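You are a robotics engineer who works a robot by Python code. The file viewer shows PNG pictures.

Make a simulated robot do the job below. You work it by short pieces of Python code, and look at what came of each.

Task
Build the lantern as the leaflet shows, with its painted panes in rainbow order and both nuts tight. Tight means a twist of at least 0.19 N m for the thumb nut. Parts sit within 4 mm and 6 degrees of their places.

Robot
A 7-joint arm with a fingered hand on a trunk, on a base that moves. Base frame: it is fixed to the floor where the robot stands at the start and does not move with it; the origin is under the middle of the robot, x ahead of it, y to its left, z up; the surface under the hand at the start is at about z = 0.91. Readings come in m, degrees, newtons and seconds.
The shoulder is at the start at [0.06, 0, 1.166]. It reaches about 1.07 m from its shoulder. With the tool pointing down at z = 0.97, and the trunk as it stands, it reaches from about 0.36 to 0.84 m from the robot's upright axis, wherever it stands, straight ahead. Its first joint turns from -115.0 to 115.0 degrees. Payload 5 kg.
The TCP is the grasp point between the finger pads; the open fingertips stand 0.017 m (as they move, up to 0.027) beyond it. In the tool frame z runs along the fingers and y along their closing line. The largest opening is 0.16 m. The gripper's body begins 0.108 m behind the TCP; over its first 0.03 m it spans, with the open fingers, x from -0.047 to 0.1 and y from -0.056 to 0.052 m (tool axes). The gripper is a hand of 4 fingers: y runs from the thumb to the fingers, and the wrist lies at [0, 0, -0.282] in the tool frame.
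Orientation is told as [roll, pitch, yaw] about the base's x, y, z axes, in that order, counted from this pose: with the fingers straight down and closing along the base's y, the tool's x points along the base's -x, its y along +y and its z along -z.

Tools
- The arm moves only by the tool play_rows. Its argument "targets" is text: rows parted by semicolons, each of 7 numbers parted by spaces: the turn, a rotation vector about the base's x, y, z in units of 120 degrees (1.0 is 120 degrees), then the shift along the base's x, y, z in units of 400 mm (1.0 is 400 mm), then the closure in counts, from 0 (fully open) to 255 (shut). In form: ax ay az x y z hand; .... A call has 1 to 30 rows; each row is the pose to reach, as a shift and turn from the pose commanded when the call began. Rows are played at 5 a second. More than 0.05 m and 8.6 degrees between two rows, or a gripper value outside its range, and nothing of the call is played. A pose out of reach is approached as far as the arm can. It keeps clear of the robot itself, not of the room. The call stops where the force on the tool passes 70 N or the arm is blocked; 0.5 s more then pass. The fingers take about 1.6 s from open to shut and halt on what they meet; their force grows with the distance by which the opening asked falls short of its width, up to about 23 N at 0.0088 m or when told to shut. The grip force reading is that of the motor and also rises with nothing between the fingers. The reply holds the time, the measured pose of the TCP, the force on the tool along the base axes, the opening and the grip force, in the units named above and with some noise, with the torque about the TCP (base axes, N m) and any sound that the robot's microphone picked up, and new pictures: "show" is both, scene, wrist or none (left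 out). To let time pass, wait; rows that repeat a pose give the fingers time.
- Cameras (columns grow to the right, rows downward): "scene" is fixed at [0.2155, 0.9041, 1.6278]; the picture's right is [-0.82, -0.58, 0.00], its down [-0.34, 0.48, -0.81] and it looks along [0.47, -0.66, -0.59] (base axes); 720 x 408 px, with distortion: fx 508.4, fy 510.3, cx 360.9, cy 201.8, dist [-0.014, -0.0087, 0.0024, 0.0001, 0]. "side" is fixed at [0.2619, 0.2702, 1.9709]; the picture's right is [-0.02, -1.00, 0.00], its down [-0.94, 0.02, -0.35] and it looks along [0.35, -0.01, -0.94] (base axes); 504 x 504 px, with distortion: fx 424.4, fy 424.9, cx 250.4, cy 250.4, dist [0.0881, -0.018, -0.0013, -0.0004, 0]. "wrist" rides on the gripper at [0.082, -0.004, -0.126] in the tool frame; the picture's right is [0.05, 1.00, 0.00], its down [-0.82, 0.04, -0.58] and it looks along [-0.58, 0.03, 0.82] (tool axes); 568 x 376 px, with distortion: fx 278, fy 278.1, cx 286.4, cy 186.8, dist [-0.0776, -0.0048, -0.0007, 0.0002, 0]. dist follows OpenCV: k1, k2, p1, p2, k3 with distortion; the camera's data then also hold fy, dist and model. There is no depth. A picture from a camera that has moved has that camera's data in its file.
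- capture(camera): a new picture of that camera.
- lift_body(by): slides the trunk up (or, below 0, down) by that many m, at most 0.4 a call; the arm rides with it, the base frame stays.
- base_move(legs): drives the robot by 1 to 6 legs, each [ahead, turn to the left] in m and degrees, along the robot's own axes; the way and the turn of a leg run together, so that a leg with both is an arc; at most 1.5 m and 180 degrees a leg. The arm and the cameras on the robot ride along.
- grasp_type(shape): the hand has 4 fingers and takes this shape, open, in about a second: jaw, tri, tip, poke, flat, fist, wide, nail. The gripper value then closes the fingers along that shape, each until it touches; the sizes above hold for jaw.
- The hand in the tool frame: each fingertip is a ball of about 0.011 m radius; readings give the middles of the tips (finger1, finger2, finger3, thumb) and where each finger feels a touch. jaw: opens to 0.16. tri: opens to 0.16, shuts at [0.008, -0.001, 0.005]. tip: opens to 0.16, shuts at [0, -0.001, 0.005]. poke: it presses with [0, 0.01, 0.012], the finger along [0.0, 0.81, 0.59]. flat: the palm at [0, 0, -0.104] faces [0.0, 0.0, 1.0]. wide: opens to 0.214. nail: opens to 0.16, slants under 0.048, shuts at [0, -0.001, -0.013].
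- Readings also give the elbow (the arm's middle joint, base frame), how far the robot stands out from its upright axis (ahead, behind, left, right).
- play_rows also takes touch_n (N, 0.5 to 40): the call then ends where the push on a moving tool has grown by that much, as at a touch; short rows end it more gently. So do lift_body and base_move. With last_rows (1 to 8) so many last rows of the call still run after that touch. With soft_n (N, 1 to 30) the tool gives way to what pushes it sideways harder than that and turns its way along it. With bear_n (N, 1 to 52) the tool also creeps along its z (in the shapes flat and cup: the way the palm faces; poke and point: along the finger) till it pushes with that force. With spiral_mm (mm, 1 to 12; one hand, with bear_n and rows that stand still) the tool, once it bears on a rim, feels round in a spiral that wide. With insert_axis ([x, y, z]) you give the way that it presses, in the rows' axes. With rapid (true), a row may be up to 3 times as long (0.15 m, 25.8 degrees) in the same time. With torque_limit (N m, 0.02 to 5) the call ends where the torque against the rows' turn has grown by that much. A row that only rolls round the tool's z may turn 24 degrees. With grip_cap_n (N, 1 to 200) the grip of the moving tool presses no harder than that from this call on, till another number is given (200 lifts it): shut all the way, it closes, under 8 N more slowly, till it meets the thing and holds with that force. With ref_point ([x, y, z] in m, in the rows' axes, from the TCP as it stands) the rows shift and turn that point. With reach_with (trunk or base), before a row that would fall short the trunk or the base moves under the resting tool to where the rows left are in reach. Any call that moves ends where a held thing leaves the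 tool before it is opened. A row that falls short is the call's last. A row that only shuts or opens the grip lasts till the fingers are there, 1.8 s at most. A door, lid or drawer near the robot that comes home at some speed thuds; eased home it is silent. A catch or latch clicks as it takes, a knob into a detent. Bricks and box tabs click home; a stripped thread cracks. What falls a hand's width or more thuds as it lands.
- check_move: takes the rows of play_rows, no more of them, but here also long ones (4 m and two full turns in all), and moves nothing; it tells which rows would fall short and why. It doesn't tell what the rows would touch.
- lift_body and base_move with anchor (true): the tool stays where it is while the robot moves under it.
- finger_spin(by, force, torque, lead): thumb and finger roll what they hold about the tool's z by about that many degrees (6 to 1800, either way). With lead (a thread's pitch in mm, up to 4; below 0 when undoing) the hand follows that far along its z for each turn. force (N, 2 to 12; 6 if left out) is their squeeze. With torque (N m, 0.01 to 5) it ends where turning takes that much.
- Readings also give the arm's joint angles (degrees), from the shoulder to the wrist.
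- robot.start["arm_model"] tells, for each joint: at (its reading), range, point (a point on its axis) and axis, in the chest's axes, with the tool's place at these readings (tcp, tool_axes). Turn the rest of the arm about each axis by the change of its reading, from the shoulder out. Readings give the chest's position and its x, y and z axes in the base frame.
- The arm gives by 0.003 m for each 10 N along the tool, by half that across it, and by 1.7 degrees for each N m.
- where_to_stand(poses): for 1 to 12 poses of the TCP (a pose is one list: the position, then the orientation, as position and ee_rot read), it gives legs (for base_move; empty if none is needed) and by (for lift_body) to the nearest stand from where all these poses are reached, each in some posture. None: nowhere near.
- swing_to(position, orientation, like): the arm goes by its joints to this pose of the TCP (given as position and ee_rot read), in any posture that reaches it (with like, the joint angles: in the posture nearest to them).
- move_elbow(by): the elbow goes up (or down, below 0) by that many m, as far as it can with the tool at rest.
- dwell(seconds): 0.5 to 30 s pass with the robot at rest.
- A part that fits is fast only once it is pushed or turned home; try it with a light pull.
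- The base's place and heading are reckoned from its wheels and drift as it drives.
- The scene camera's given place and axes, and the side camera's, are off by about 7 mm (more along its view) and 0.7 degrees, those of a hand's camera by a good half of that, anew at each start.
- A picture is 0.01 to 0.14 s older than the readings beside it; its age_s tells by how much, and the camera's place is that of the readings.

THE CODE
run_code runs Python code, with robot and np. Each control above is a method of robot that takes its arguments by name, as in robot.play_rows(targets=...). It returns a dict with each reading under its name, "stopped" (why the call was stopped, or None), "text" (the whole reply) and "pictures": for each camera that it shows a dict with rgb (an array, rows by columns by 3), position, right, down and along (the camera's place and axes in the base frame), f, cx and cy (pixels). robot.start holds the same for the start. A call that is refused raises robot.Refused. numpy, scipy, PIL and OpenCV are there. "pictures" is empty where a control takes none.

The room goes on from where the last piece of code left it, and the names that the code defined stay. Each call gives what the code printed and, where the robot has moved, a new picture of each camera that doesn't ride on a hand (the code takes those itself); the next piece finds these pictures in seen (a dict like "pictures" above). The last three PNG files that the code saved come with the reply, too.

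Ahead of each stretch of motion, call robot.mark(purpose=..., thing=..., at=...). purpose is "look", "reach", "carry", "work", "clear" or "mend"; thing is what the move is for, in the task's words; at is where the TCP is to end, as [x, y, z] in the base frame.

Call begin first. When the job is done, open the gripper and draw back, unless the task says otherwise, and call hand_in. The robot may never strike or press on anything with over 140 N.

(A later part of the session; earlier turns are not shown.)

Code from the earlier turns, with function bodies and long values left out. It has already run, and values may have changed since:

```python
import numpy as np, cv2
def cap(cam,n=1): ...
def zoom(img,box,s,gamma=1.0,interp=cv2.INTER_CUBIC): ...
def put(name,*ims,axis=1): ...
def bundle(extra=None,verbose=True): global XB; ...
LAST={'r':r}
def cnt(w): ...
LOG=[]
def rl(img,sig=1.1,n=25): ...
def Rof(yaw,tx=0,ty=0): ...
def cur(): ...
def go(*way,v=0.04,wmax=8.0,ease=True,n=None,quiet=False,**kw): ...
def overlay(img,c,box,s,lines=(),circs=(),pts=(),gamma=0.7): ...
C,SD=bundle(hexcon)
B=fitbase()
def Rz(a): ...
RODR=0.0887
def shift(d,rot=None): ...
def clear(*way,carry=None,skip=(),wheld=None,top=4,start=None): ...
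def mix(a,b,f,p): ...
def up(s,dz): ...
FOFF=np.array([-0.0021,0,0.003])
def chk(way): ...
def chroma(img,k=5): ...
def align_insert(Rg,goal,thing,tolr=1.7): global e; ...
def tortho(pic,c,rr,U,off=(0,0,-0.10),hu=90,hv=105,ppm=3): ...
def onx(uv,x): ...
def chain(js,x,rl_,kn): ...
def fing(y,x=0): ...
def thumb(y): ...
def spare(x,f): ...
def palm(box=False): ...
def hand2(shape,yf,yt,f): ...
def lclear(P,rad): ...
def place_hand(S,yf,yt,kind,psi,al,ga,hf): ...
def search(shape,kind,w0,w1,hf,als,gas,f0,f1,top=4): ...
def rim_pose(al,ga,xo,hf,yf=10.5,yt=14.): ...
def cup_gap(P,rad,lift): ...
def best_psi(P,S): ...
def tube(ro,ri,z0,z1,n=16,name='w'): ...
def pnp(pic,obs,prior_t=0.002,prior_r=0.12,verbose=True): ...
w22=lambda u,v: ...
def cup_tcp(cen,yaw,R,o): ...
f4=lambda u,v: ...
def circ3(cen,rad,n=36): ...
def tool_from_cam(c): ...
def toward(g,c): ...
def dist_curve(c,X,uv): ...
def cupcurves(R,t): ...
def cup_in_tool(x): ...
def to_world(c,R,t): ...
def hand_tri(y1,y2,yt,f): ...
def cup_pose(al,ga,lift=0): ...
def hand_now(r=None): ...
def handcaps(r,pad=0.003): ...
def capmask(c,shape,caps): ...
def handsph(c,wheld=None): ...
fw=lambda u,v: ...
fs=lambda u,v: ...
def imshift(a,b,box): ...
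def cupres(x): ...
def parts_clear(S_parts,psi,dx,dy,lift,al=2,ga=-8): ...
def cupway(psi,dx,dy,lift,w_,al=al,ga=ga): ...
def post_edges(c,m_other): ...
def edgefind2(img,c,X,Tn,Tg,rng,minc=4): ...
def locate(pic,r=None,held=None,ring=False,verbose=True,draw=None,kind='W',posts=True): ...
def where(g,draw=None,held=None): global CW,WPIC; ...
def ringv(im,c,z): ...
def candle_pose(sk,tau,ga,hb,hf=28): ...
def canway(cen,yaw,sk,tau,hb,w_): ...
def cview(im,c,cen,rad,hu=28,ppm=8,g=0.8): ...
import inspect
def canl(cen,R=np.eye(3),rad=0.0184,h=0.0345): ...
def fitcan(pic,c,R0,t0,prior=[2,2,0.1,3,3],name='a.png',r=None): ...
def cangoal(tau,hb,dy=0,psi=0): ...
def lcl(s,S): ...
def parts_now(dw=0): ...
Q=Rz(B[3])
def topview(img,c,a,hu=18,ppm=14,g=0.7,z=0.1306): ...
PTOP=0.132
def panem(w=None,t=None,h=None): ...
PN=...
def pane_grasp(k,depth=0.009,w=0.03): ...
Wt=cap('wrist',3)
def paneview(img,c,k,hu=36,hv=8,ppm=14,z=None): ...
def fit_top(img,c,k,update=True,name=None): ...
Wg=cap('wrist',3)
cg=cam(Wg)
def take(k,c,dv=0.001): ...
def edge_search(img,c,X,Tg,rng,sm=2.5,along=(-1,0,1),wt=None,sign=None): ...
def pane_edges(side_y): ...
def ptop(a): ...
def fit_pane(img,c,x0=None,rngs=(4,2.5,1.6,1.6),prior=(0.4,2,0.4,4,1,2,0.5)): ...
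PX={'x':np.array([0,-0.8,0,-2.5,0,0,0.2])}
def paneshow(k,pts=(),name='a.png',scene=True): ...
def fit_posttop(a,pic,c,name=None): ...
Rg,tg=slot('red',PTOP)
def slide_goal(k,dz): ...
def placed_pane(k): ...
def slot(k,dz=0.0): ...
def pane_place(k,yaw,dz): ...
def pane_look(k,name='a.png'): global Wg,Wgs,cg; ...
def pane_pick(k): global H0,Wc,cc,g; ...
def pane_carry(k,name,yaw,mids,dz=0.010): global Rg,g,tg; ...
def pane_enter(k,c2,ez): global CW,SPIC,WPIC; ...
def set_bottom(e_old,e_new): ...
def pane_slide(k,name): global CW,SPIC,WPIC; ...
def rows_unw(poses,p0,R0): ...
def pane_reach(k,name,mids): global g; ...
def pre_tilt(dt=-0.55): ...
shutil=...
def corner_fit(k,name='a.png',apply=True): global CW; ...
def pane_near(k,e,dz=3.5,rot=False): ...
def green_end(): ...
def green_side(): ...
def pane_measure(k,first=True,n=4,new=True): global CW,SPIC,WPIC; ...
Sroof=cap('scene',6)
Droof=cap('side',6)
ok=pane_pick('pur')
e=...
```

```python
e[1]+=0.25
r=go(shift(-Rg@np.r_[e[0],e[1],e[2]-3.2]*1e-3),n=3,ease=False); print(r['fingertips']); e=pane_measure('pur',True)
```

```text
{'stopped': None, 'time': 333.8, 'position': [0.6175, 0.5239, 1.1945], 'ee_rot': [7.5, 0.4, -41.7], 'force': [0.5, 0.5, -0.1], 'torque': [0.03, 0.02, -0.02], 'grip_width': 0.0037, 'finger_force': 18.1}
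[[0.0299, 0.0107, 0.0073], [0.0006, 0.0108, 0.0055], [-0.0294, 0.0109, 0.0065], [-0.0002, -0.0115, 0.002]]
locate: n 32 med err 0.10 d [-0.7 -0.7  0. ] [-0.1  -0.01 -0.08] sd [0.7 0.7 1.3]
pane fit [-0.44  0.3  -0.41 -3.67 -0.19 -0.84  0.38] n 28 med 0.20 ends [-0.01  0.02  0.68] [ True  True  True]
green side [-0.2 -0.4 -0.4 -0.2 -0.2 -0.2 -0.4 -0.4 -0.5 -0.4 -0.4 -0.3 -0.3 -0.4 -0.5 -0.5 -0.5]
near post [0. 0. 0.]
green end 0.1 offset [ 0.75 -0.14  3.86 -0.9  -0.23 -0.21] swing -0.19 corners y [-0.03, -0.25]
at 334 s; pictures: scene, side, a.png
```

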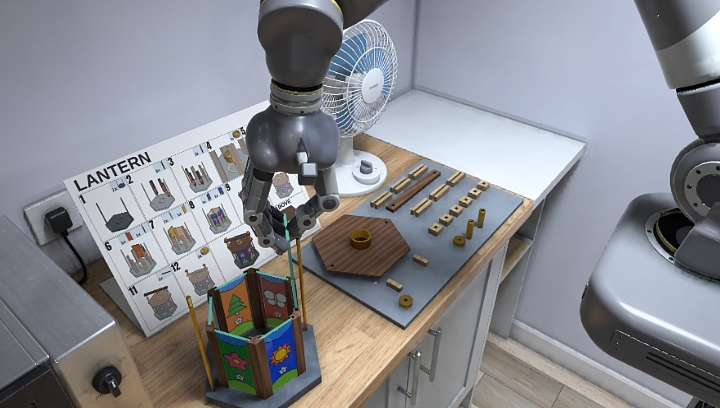

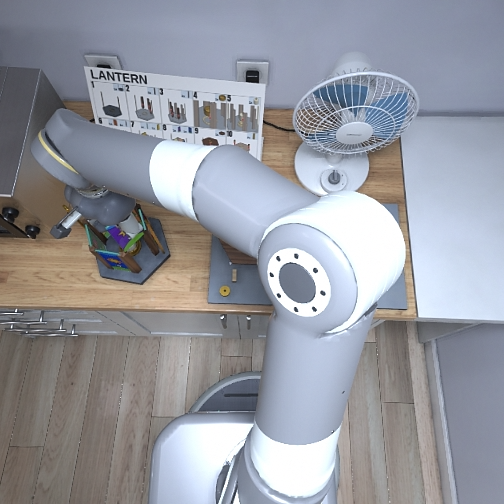

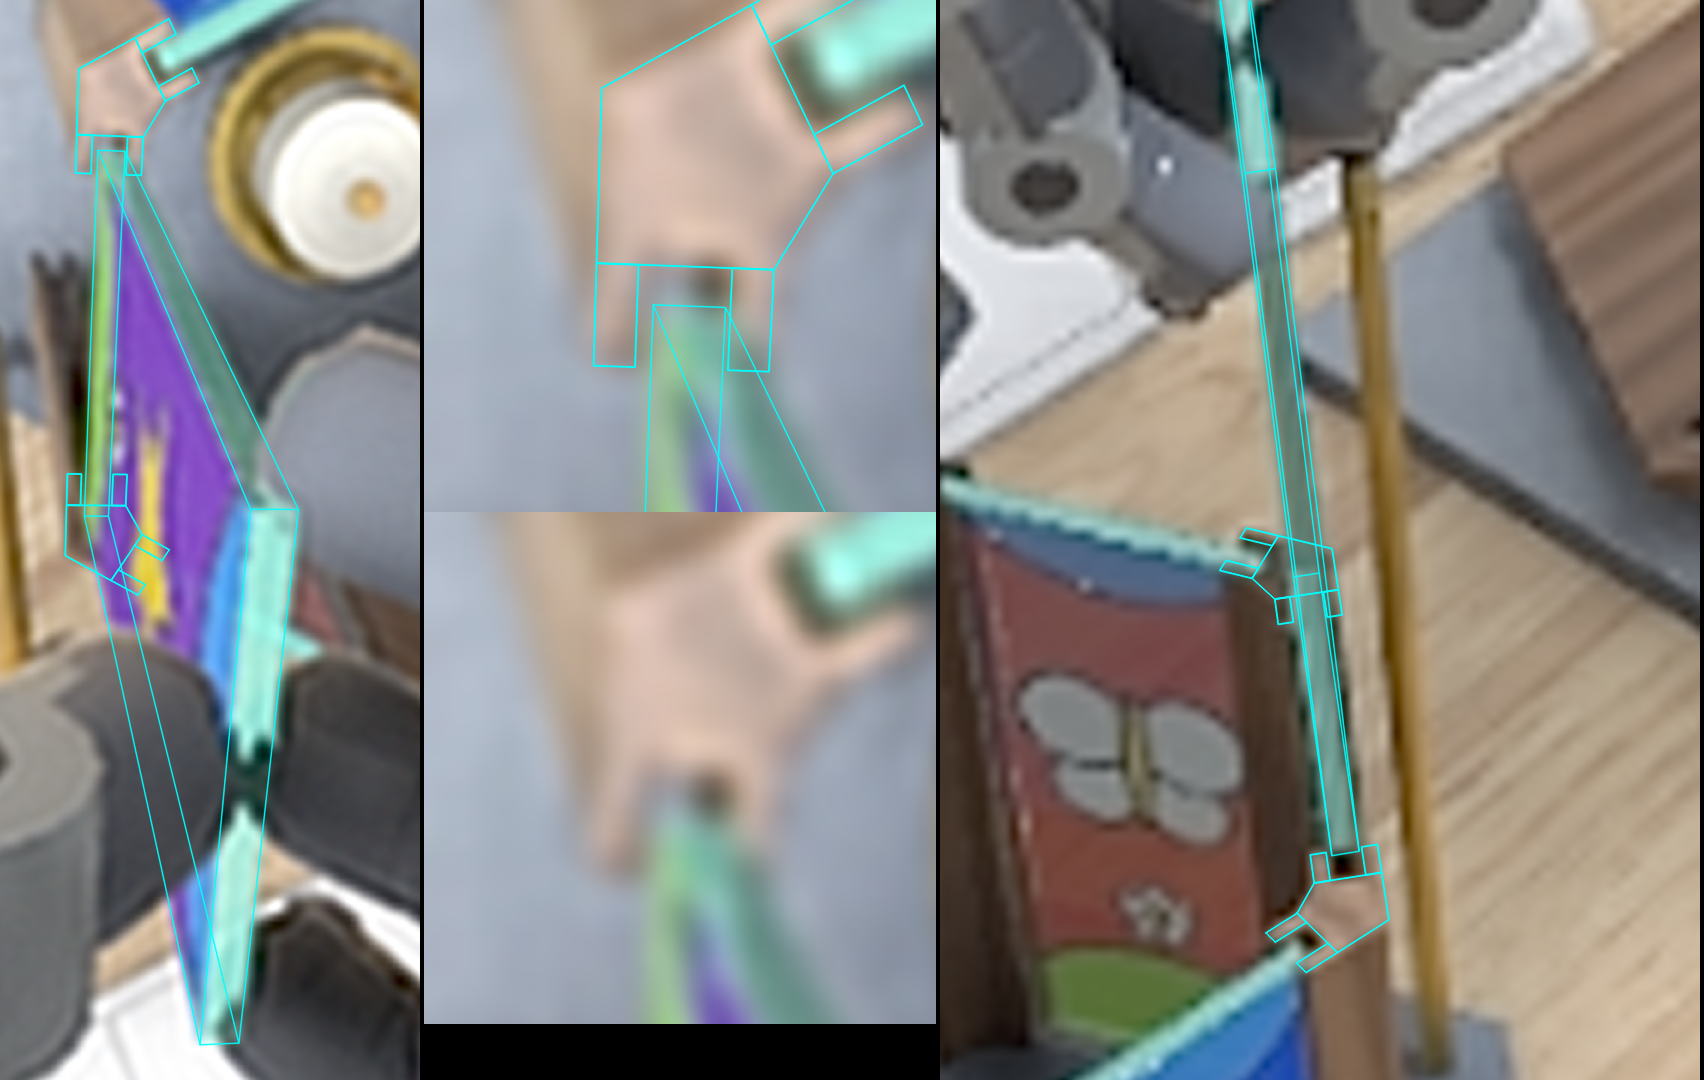

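```python
r=pane_enter('pur',[0.5,-0.1],3.8)
if not r['stopped'] and r['force'][2]<1.5:
    shutil.copy('a.png','b.png'); pane_slide('pur','purple pane')
```

```text
{'stopped': None, 'time': 335.4, 'position': [0.6159, 0.5249, 1.1841], 'ee_rot': [7.5, 0.4, -41.7], 'force': [0.2, -0.4, -0.4], 'torque': [0.0, 0.01, -0.02], 'grip_width': 0.0032, 'finger_force': 18.2}
locate: n 32 med err 0.11 d [-0.4 -1.2  0.6] [-0.1  -0.02 -0.07] sd [0.7 0.6 1.3]
[ 0.53 -0.44 -6.44 -0.96 -0.16 -0.16] [[0.0299, 0.0107, 0.0073], [0.0006, 0.0108, 0.0055], [-0.0294, 0.0109, 0.0065], [-0.0006, -0.0109, 0.0028]]
slide [  -1.2   -1.1 -100.5]
{'stopped': None, 'time': 340.1, 'position': [0.6153, 0.5233, 1.0834], 'ee_rot': [7.6, 0.4, -41.7], 'force': [-0.3, -1.1, -0.9], 'torque': [-0.01, 0.0, 0.0], 'grip_width': 0.0033, 'finger_force': 18.0}
locate: n 18 med err 0.21 d [-0.3 -0.  -0.1] [-0.08 -0.   -0.08] sd [0.5 0.5 0.9]
[ 0.4 -1.7 23.7 -0.9 -0.3 -0.2]
{'stopped': None, 'time': 341.7, 'position': [0.6153, 0.5232, 1.0837], 'ee_rot': [7.6, 0.4, -41.7], 'force': [-0.4, 0.2, 0.2], 'torque': [0.01, -0.02, -0.02], 'grip_width': 0.021, 'finger_force': 0.0}
[[0.0303, 0.0214, 0.0068], [0.0, 0.0209, 0.0061], [-0.0302, 0.021, 0.0062], [0.0004, -0.0228, 0.0044]] {}
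locate: n 28 med err 0.16 d [-0.7 -0.3 -0.3] [-0.1  -0.03 -0.06] sd [0.6 0.5 1. ]
at 342 s; pictures: scene, side, b.png, a.png
```

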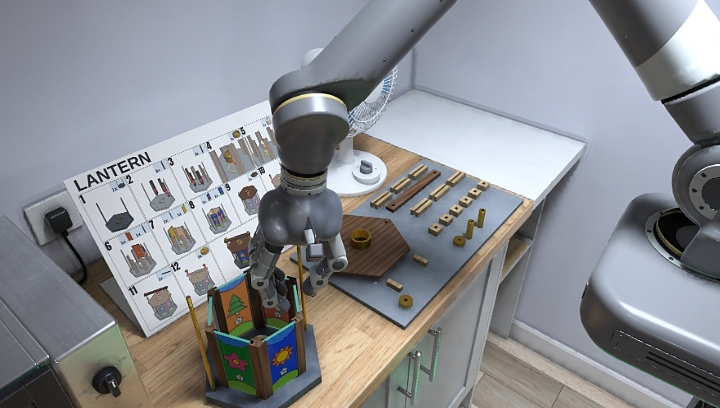

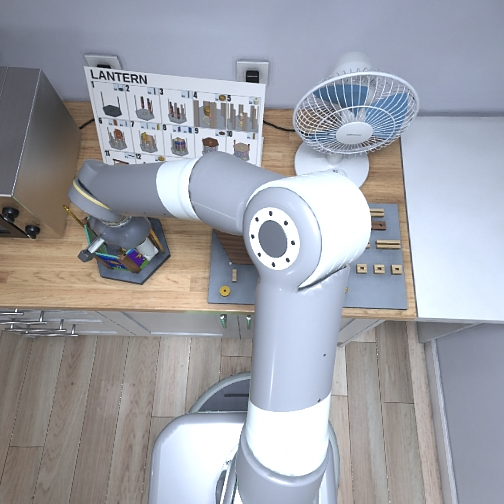

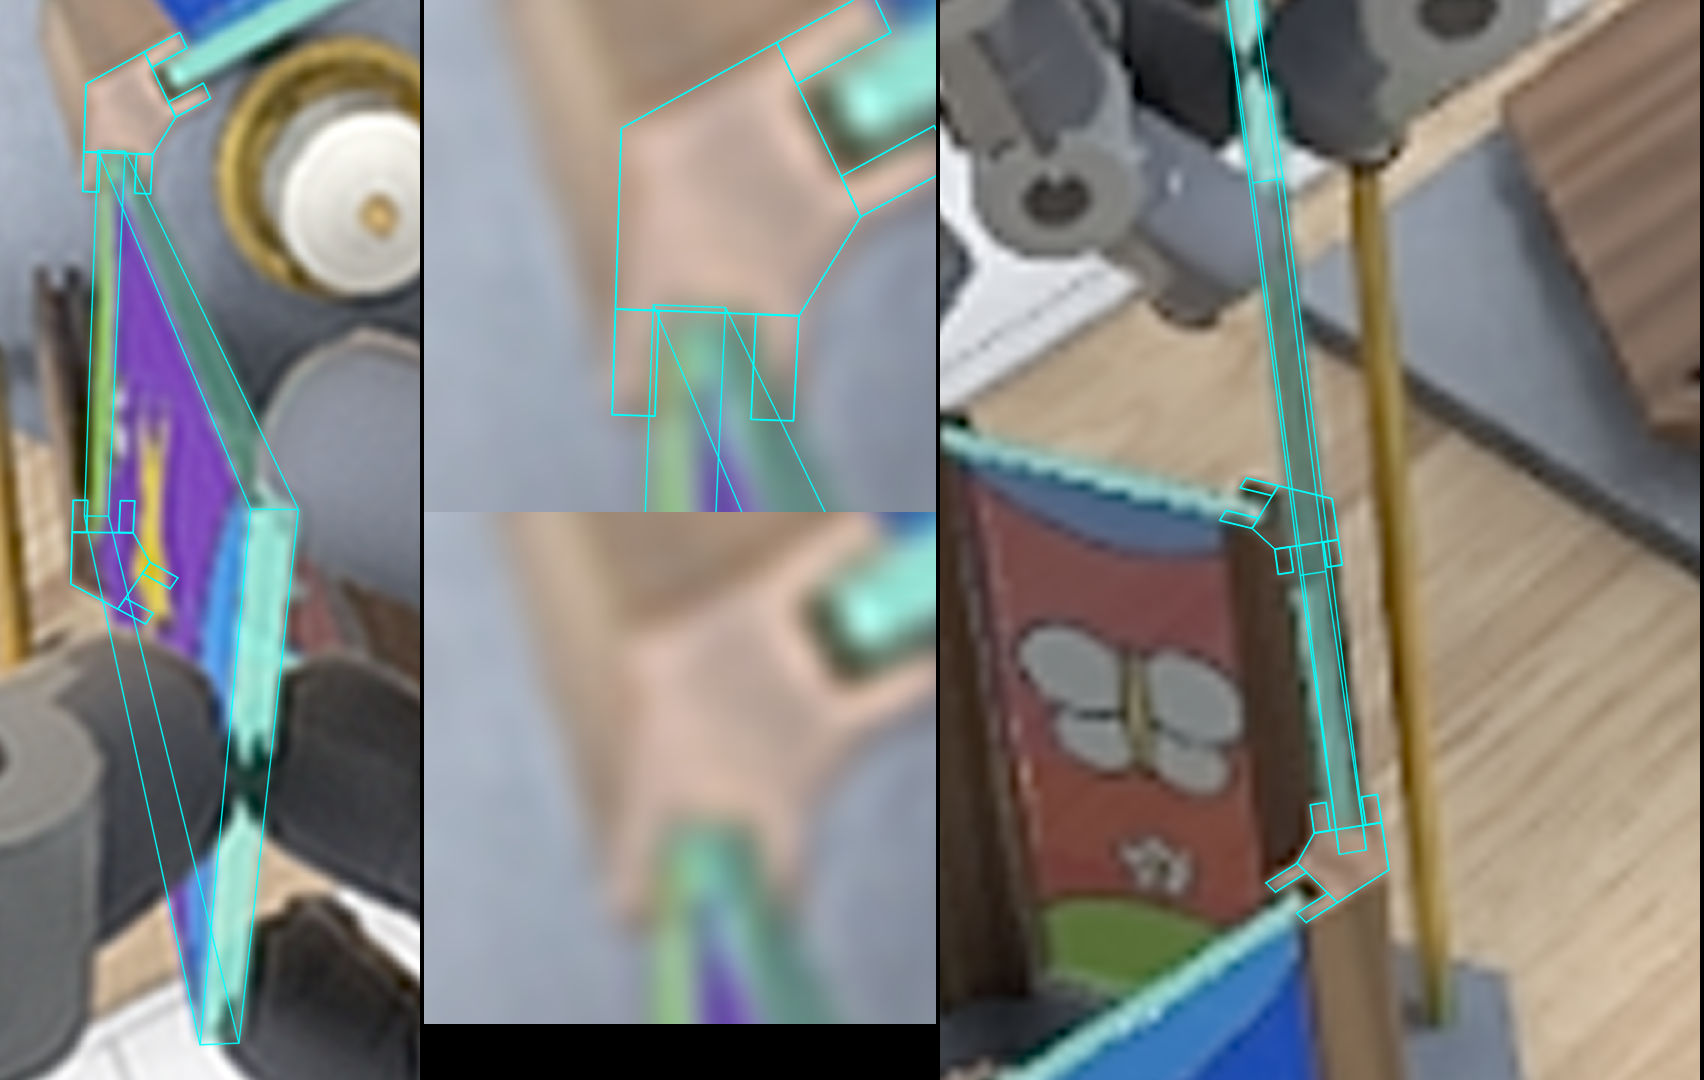

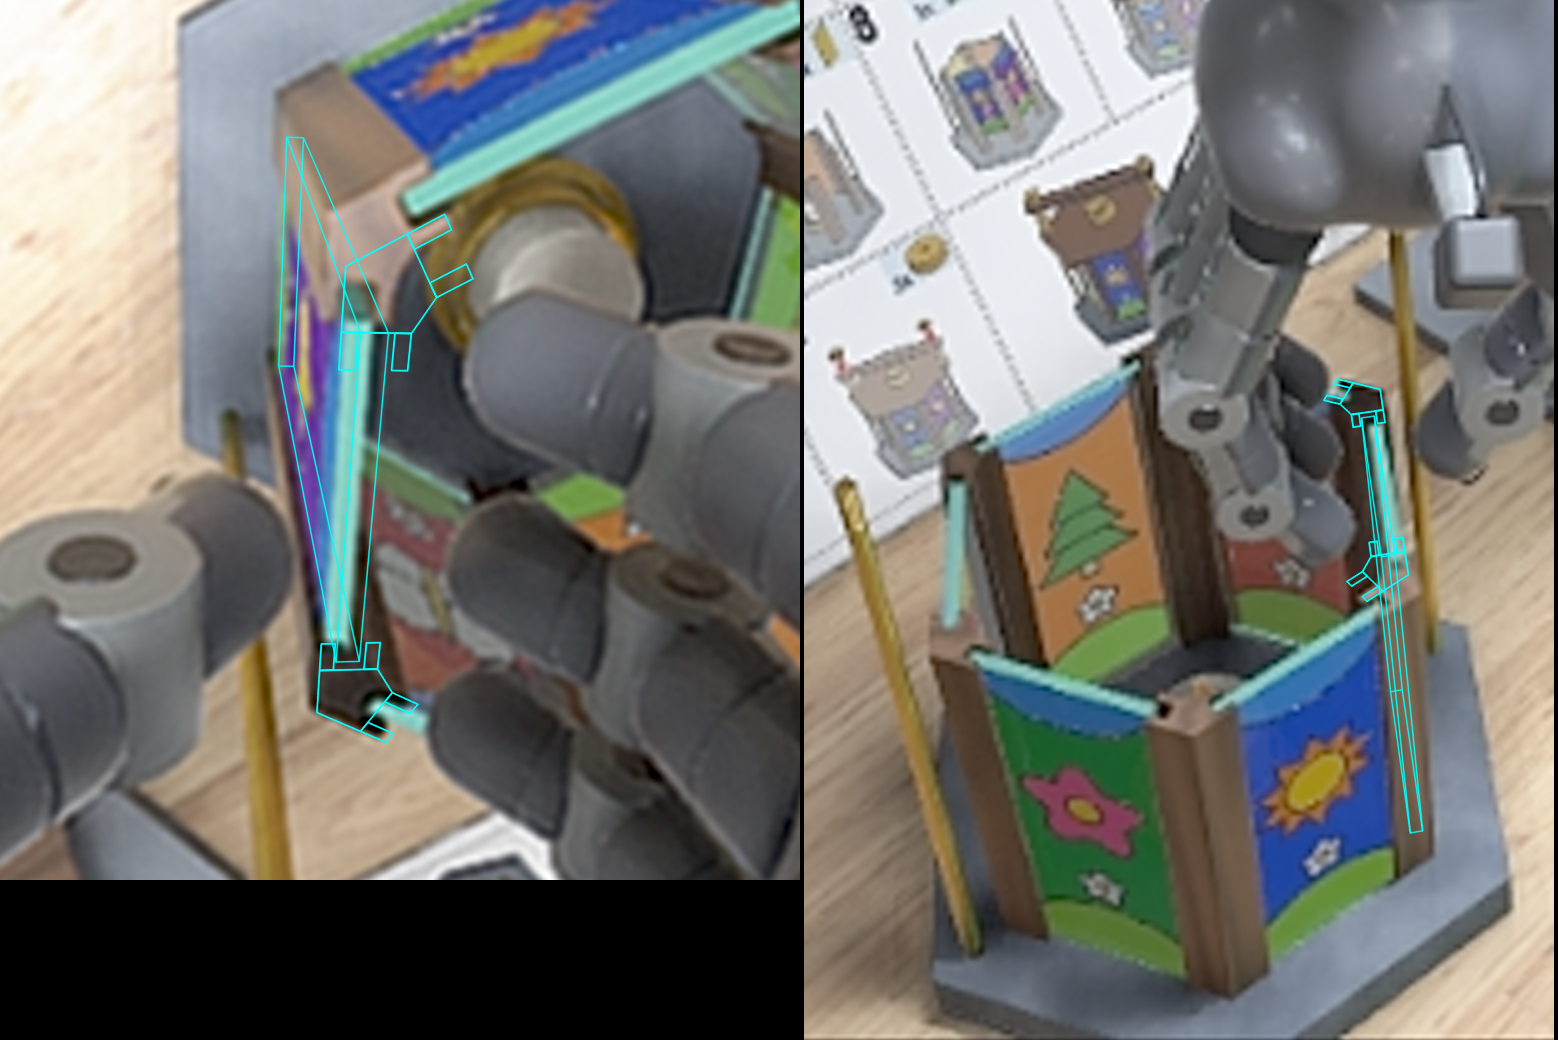

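```python
WPIC=cap('wrist',3); SPIC=cap('scene',3); CW=locate(WPIC,LAST['r'])
L=sum([ptop(a) for a in range(0,360,60)],[])
put('a.png',overlay(rl(WPIC['rgb']),CW,(200,0,420,250),4,L),overlay(SPIC['rgb'],C['S'],(180,240,330,408),6,L))
print(LOG[-1].get('sound'), LOG[-1]['time'], robot.capture(camera='side').get('time'))
```

```text
locate: n 25 med err 0.15 d [-0.7  0.  -0.4] [-0.09 -0.03 -0.06] sd [0.5 0.5 1. ]
None 341.7 None
at 342 s; pictures: a.png
```

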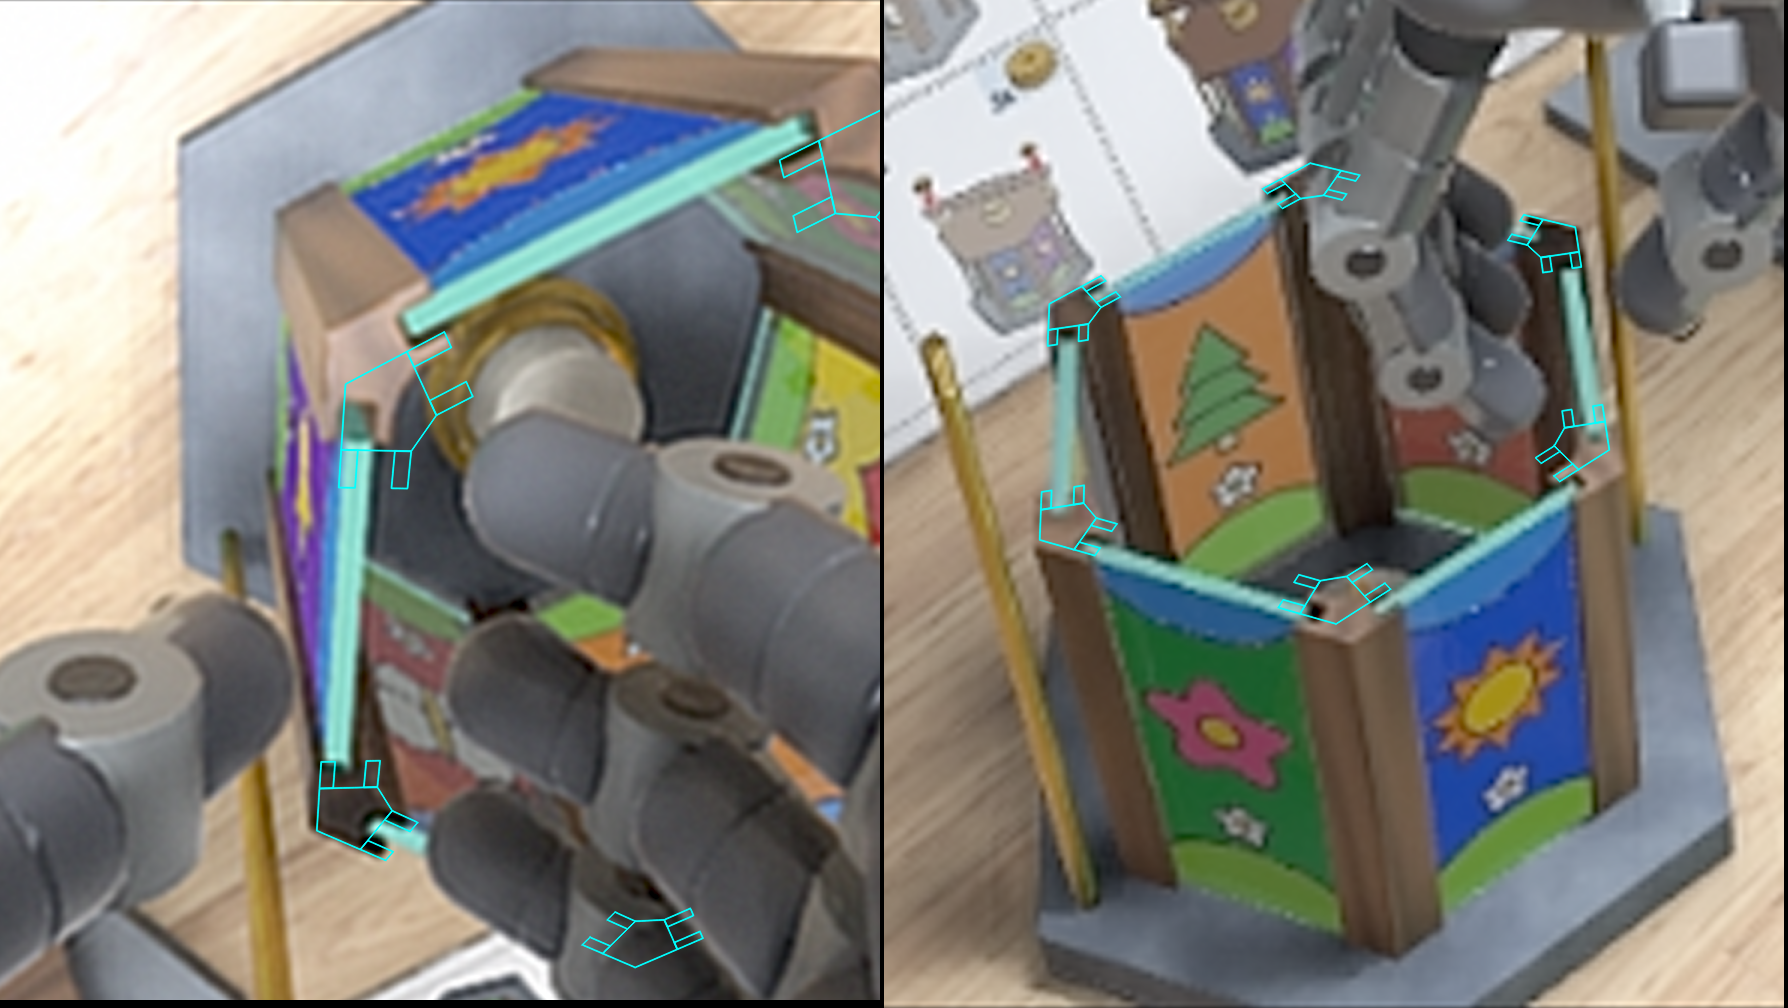

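```python
def thumb_at(yl,zl,w=0.05,yaw=None,tx=-4):
    yaw=B[3] if yaw is None else yaw; Rt=Rof(yaw,tx,0); T=np.array([0,-(w/2+0.013),0.0040])+FOFF
    return np.r_[B[:3]+Q@[0,yl*1e-3,zl*1e-3]-Rt@T,yaw,tx,0,cnt(w)]
Q=Rz(B[3]); s0=cur()
a1=thumb_at(-88,152); a2=thumb_at(-88,124); a3=thumb_at(-76,124)
w1=up(s0,0.012); w2=mix(s0,a1,0.5,(s0[:3]+a1[:3])/2+[-0.005,0.008,0.012])
clear(w1,w2,a1,a2,top=6); clear(a3,start=a2,top=5); chk([w1,w2,a1,a2,a3])
for a in(240,300): 
    pass
put('a.png',*[topview(rl(WPIC['rgb']),CW,a,hu=24,ppm=12,z=PTOP) for a in(300,240,0)])
```

```text
clear: hand-Lblu 11mm @0.95 [-2.0, -38.0, 7.0]; hand-post300 15mm @0.56 [-2.0, -33.0, 7.0]; hand-post0 16mm @0.00 [-32.0, 21.0, 8.0]; hand-Lpur 16mm @0.00 [-2.0, -24.0, 7.0]; hand-Lgrn 17mm @0.97 [28.0, 36.0, 8.0]; hand-Lred 17mm @0.00 [-32.0, 21.0, 8.0]
clear: hand-Lblu -1mm @0.67 [-2.0, -38.0, 7.0]; hand-post300 13mm @0.67 [-2.0, -38.0, 7.0]; hand-post240 13mm @0.67 [-2.0, -38.0, 7.0]; hand-Lpur 19mm @0.00 [-32.0, 36.0, 8.0]; hand-Lgrn 19mm @0.00 [28.0, 36.0, 8.0]
every row is in reach
at 342 s; pictures: scene, side, a.png
```

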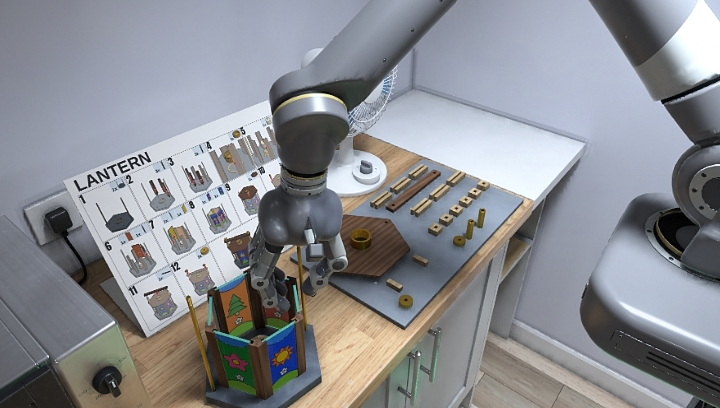

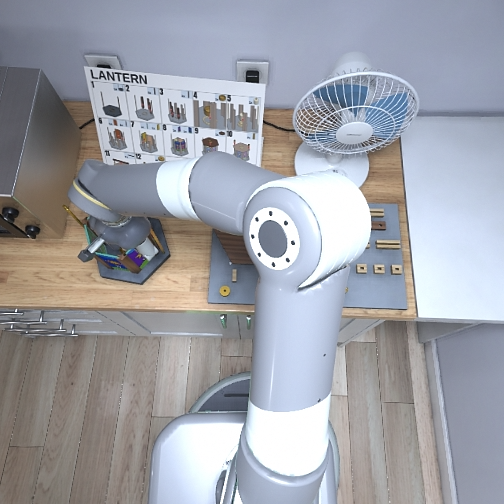

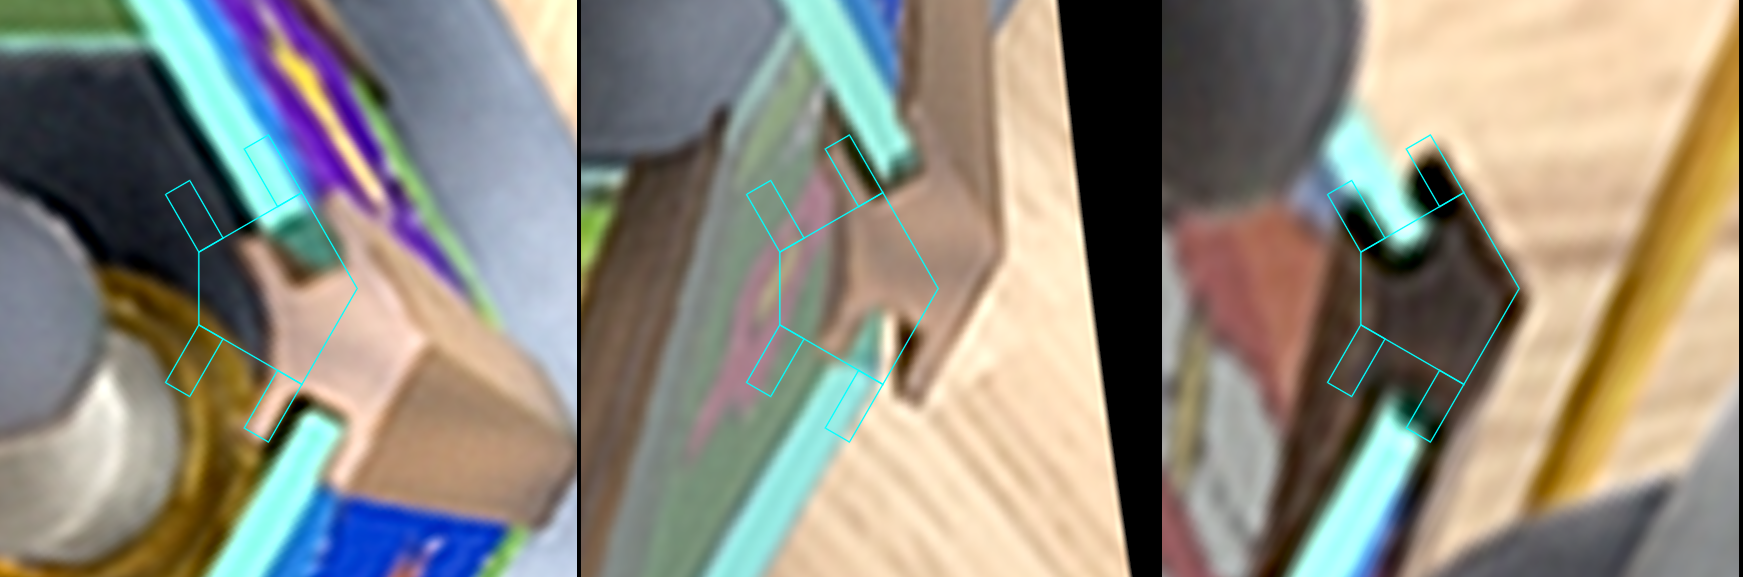

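```python
a1=thumb_at(-90,153); a2=thumb_at(-90,124)
w2=mix(s0,a1,0.5,(s0[:3]+a1[:3])/2+[-0.005,0.008,0.012])
robot.mark(purpose='mend',thing='front posts and blue pane',at=[float(v) for v in thumb_at(-76,124)[:3]])
r=go(w1,w2,a1,a2,v=0.014,wmax=7,ease=True)
def wall_look(name='a.png'):
    global WPIC,SPIC,CW
    WPIC=cap('wrist',3); SPIC=cap('scene',3); CW=locate(WPIC,LAST['r'],posts=False); p,Rt=tool_from_cam(CW)
    print('thumb',(Q.T@(p+Rt@(np.array(LAST['r']['fingertips'][3])+FOFF)-B[:3])*1e3).round(1),LAST['r'].get('touch'))
    L=sum([ptop(a) for a in range(0,360,60)],[])
    put(name,overlay(rl(WPIC['rgb']),CW,(150,40,400,290),4,L),overlay(SPIC['rgb'],C['S'],(185,250,325,408),6,L))
wall_look()
```

```text
{'stopped': None, 'time': 345.0, 'position': [0.6077, 0.5805, 1.0627], 'ee_rot': [4.0, -0.1, -102.2], 'force': [-0.3, 0.3, -1.2], 'torque': [-0.03, -0.03, 0.01], 'grip_width': 0.0491, 'finger_force': 0.0}
locate: n 17 med err 0.20 d [ 1.1 -1.2 -0. ] [-0.09  0.01 -0.08] sd [0.5 0.6 0.9]
thumb [  0.4 -88.5 123.1] None
at 345 s; pictures: scene, side, a.png
```

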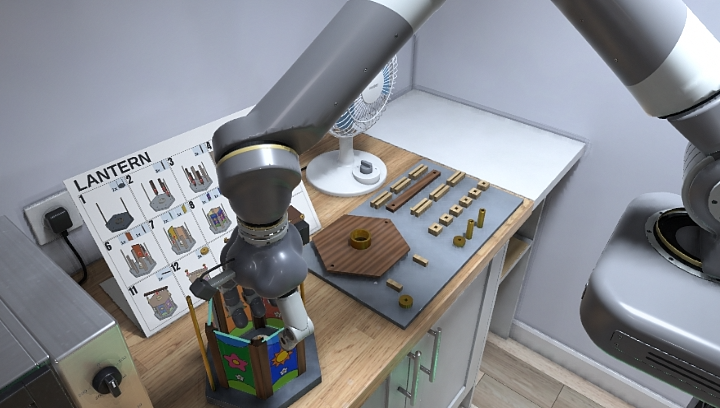

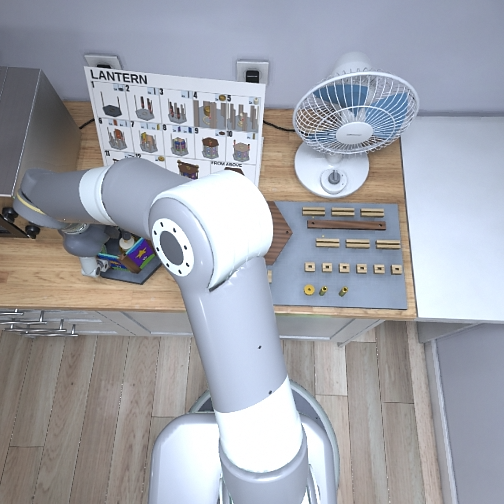

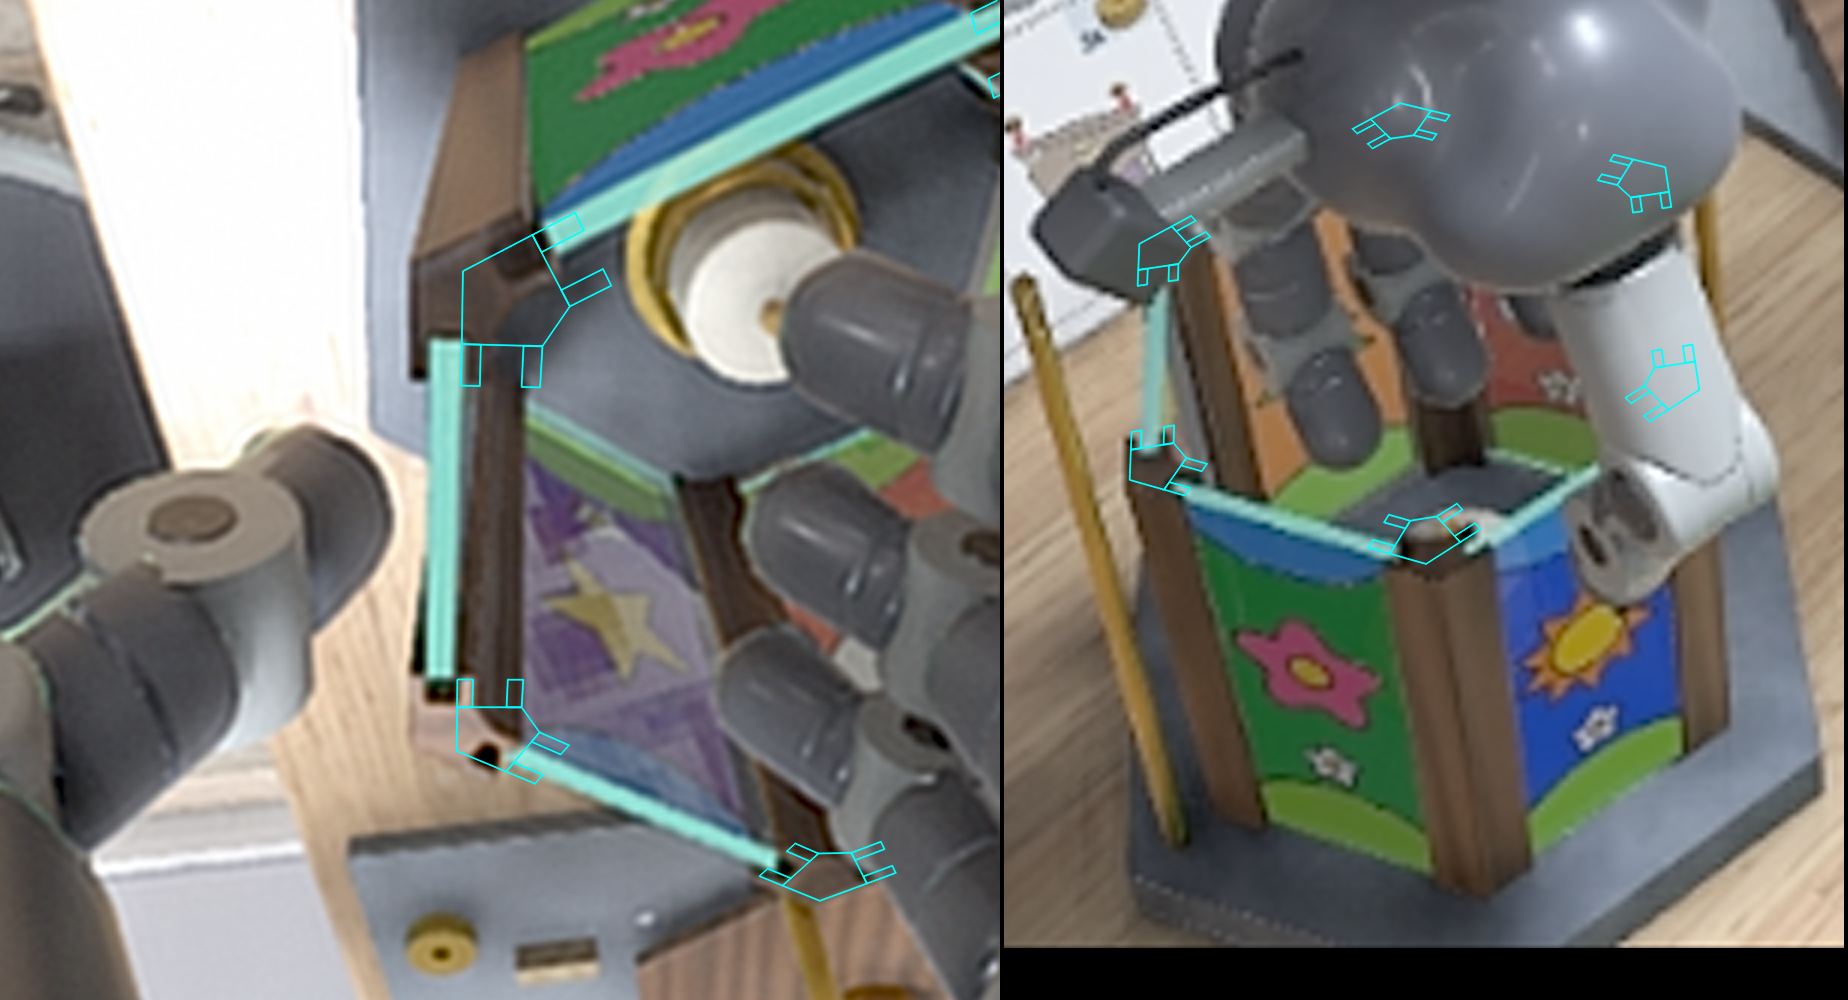

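```python
r=go(shift(Q@[0,0.012,0]),v=0.002,ease=False,touch_n=3)
wall_look()
```

```text
{'stopped': None, 'time': 346.5, 'position': [0.6194, 0.5795, 1.0612], 'ee_rot': [3.8, 0.0, -102.2], 'force': [-0.1, 0.9, 0.4], 'torque': [-0.03, 0.01, -0.03], 'grip_width': 0.0491, 'finger_force': 0.0}
locate: n 15 med err 0.16 d [1.  0.8 2.2] [-0.12  0.01 -0.08] sd [0.5 0.8 1.9]
thumb [  2.3 -76.8 121.9] None
at 347 s; pictures: scene, side, a.png
```

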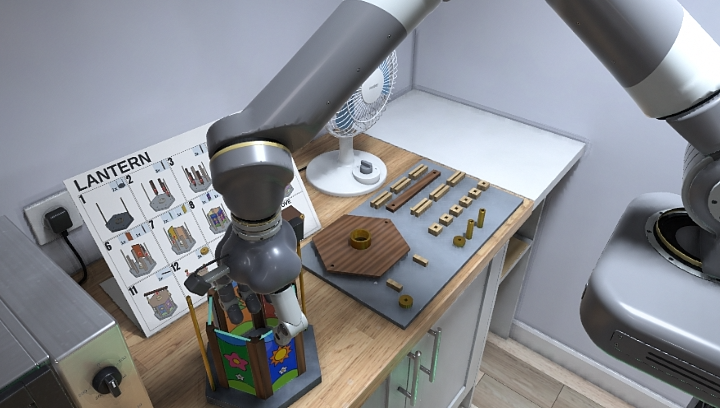

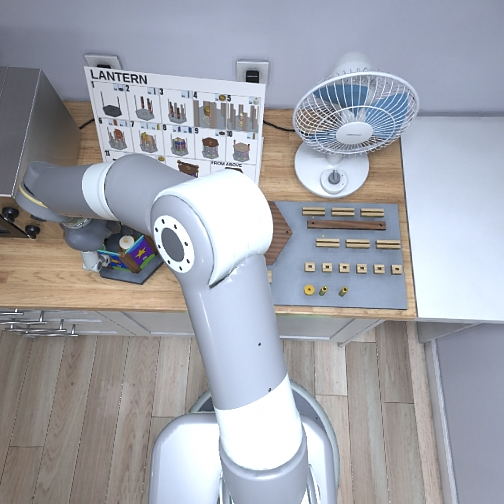

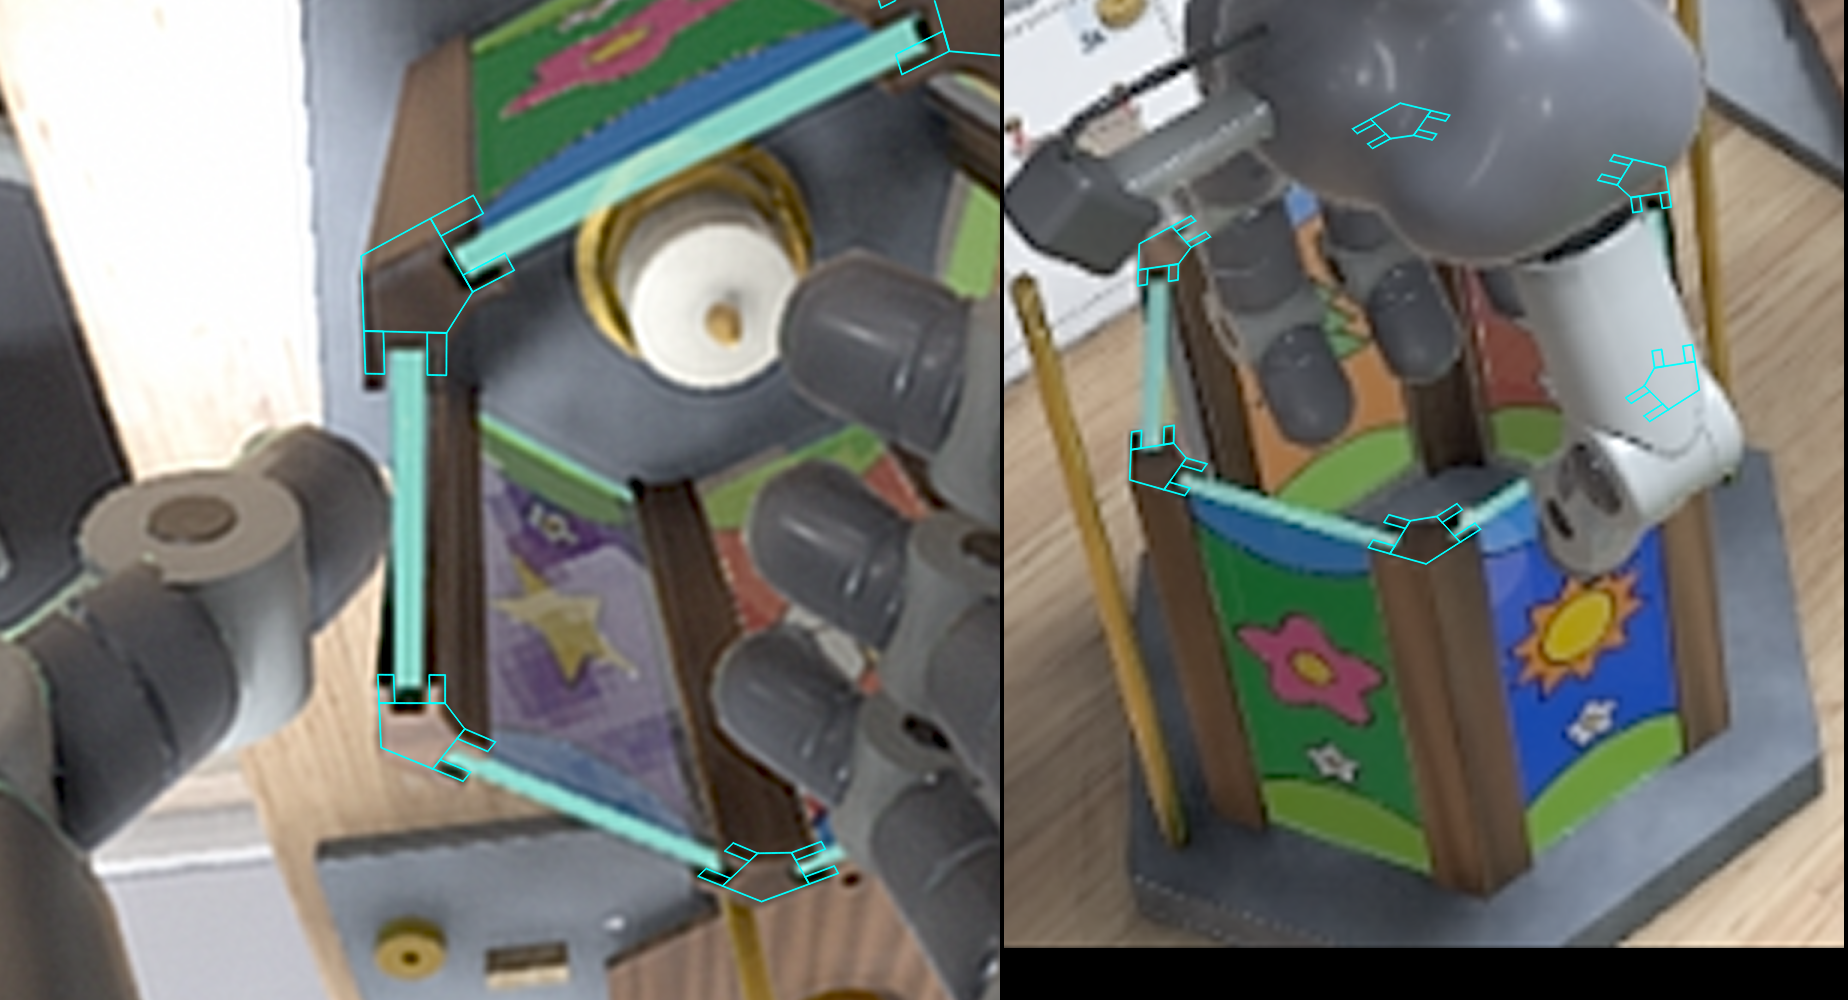

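```python
put('a.png',zoom(Sroof['rgb'],(295,200,445,330),8,0.7),zoom(Droof['rgb'],(205,190,305,300),7,0.8))
put('b.png',zoom(rl(Wt['rgb']),(220,210,380,330),6,0.7),zoom(Sroof['rgb'],(130,190,320,330),5,0.9))
print({k:XB[k].round(4) for k in('chim','roofhL','roofhR','rf0','rf180','rod0','rod180')},RODR)
```

```text
{'chim': array([0.6898, 0.2485, 0.9592]), 'roofhL': array([0.6954, 0.3371, 0.9392]), 'roofhR': array([0.6848, 0.1592, 0.9392]), 'rf0': array([0.6398, 0.4825, 0.9291]), 'rf180': array([0.6785, 0.6558, 0.9285]), 'rod0': array([0.6398, 0.4825, 1.1345]), 'rod180': array([0.6785, 0.6557, 1.1354])} 0.0887
at 347 s; pictures: a.png, b.png
```

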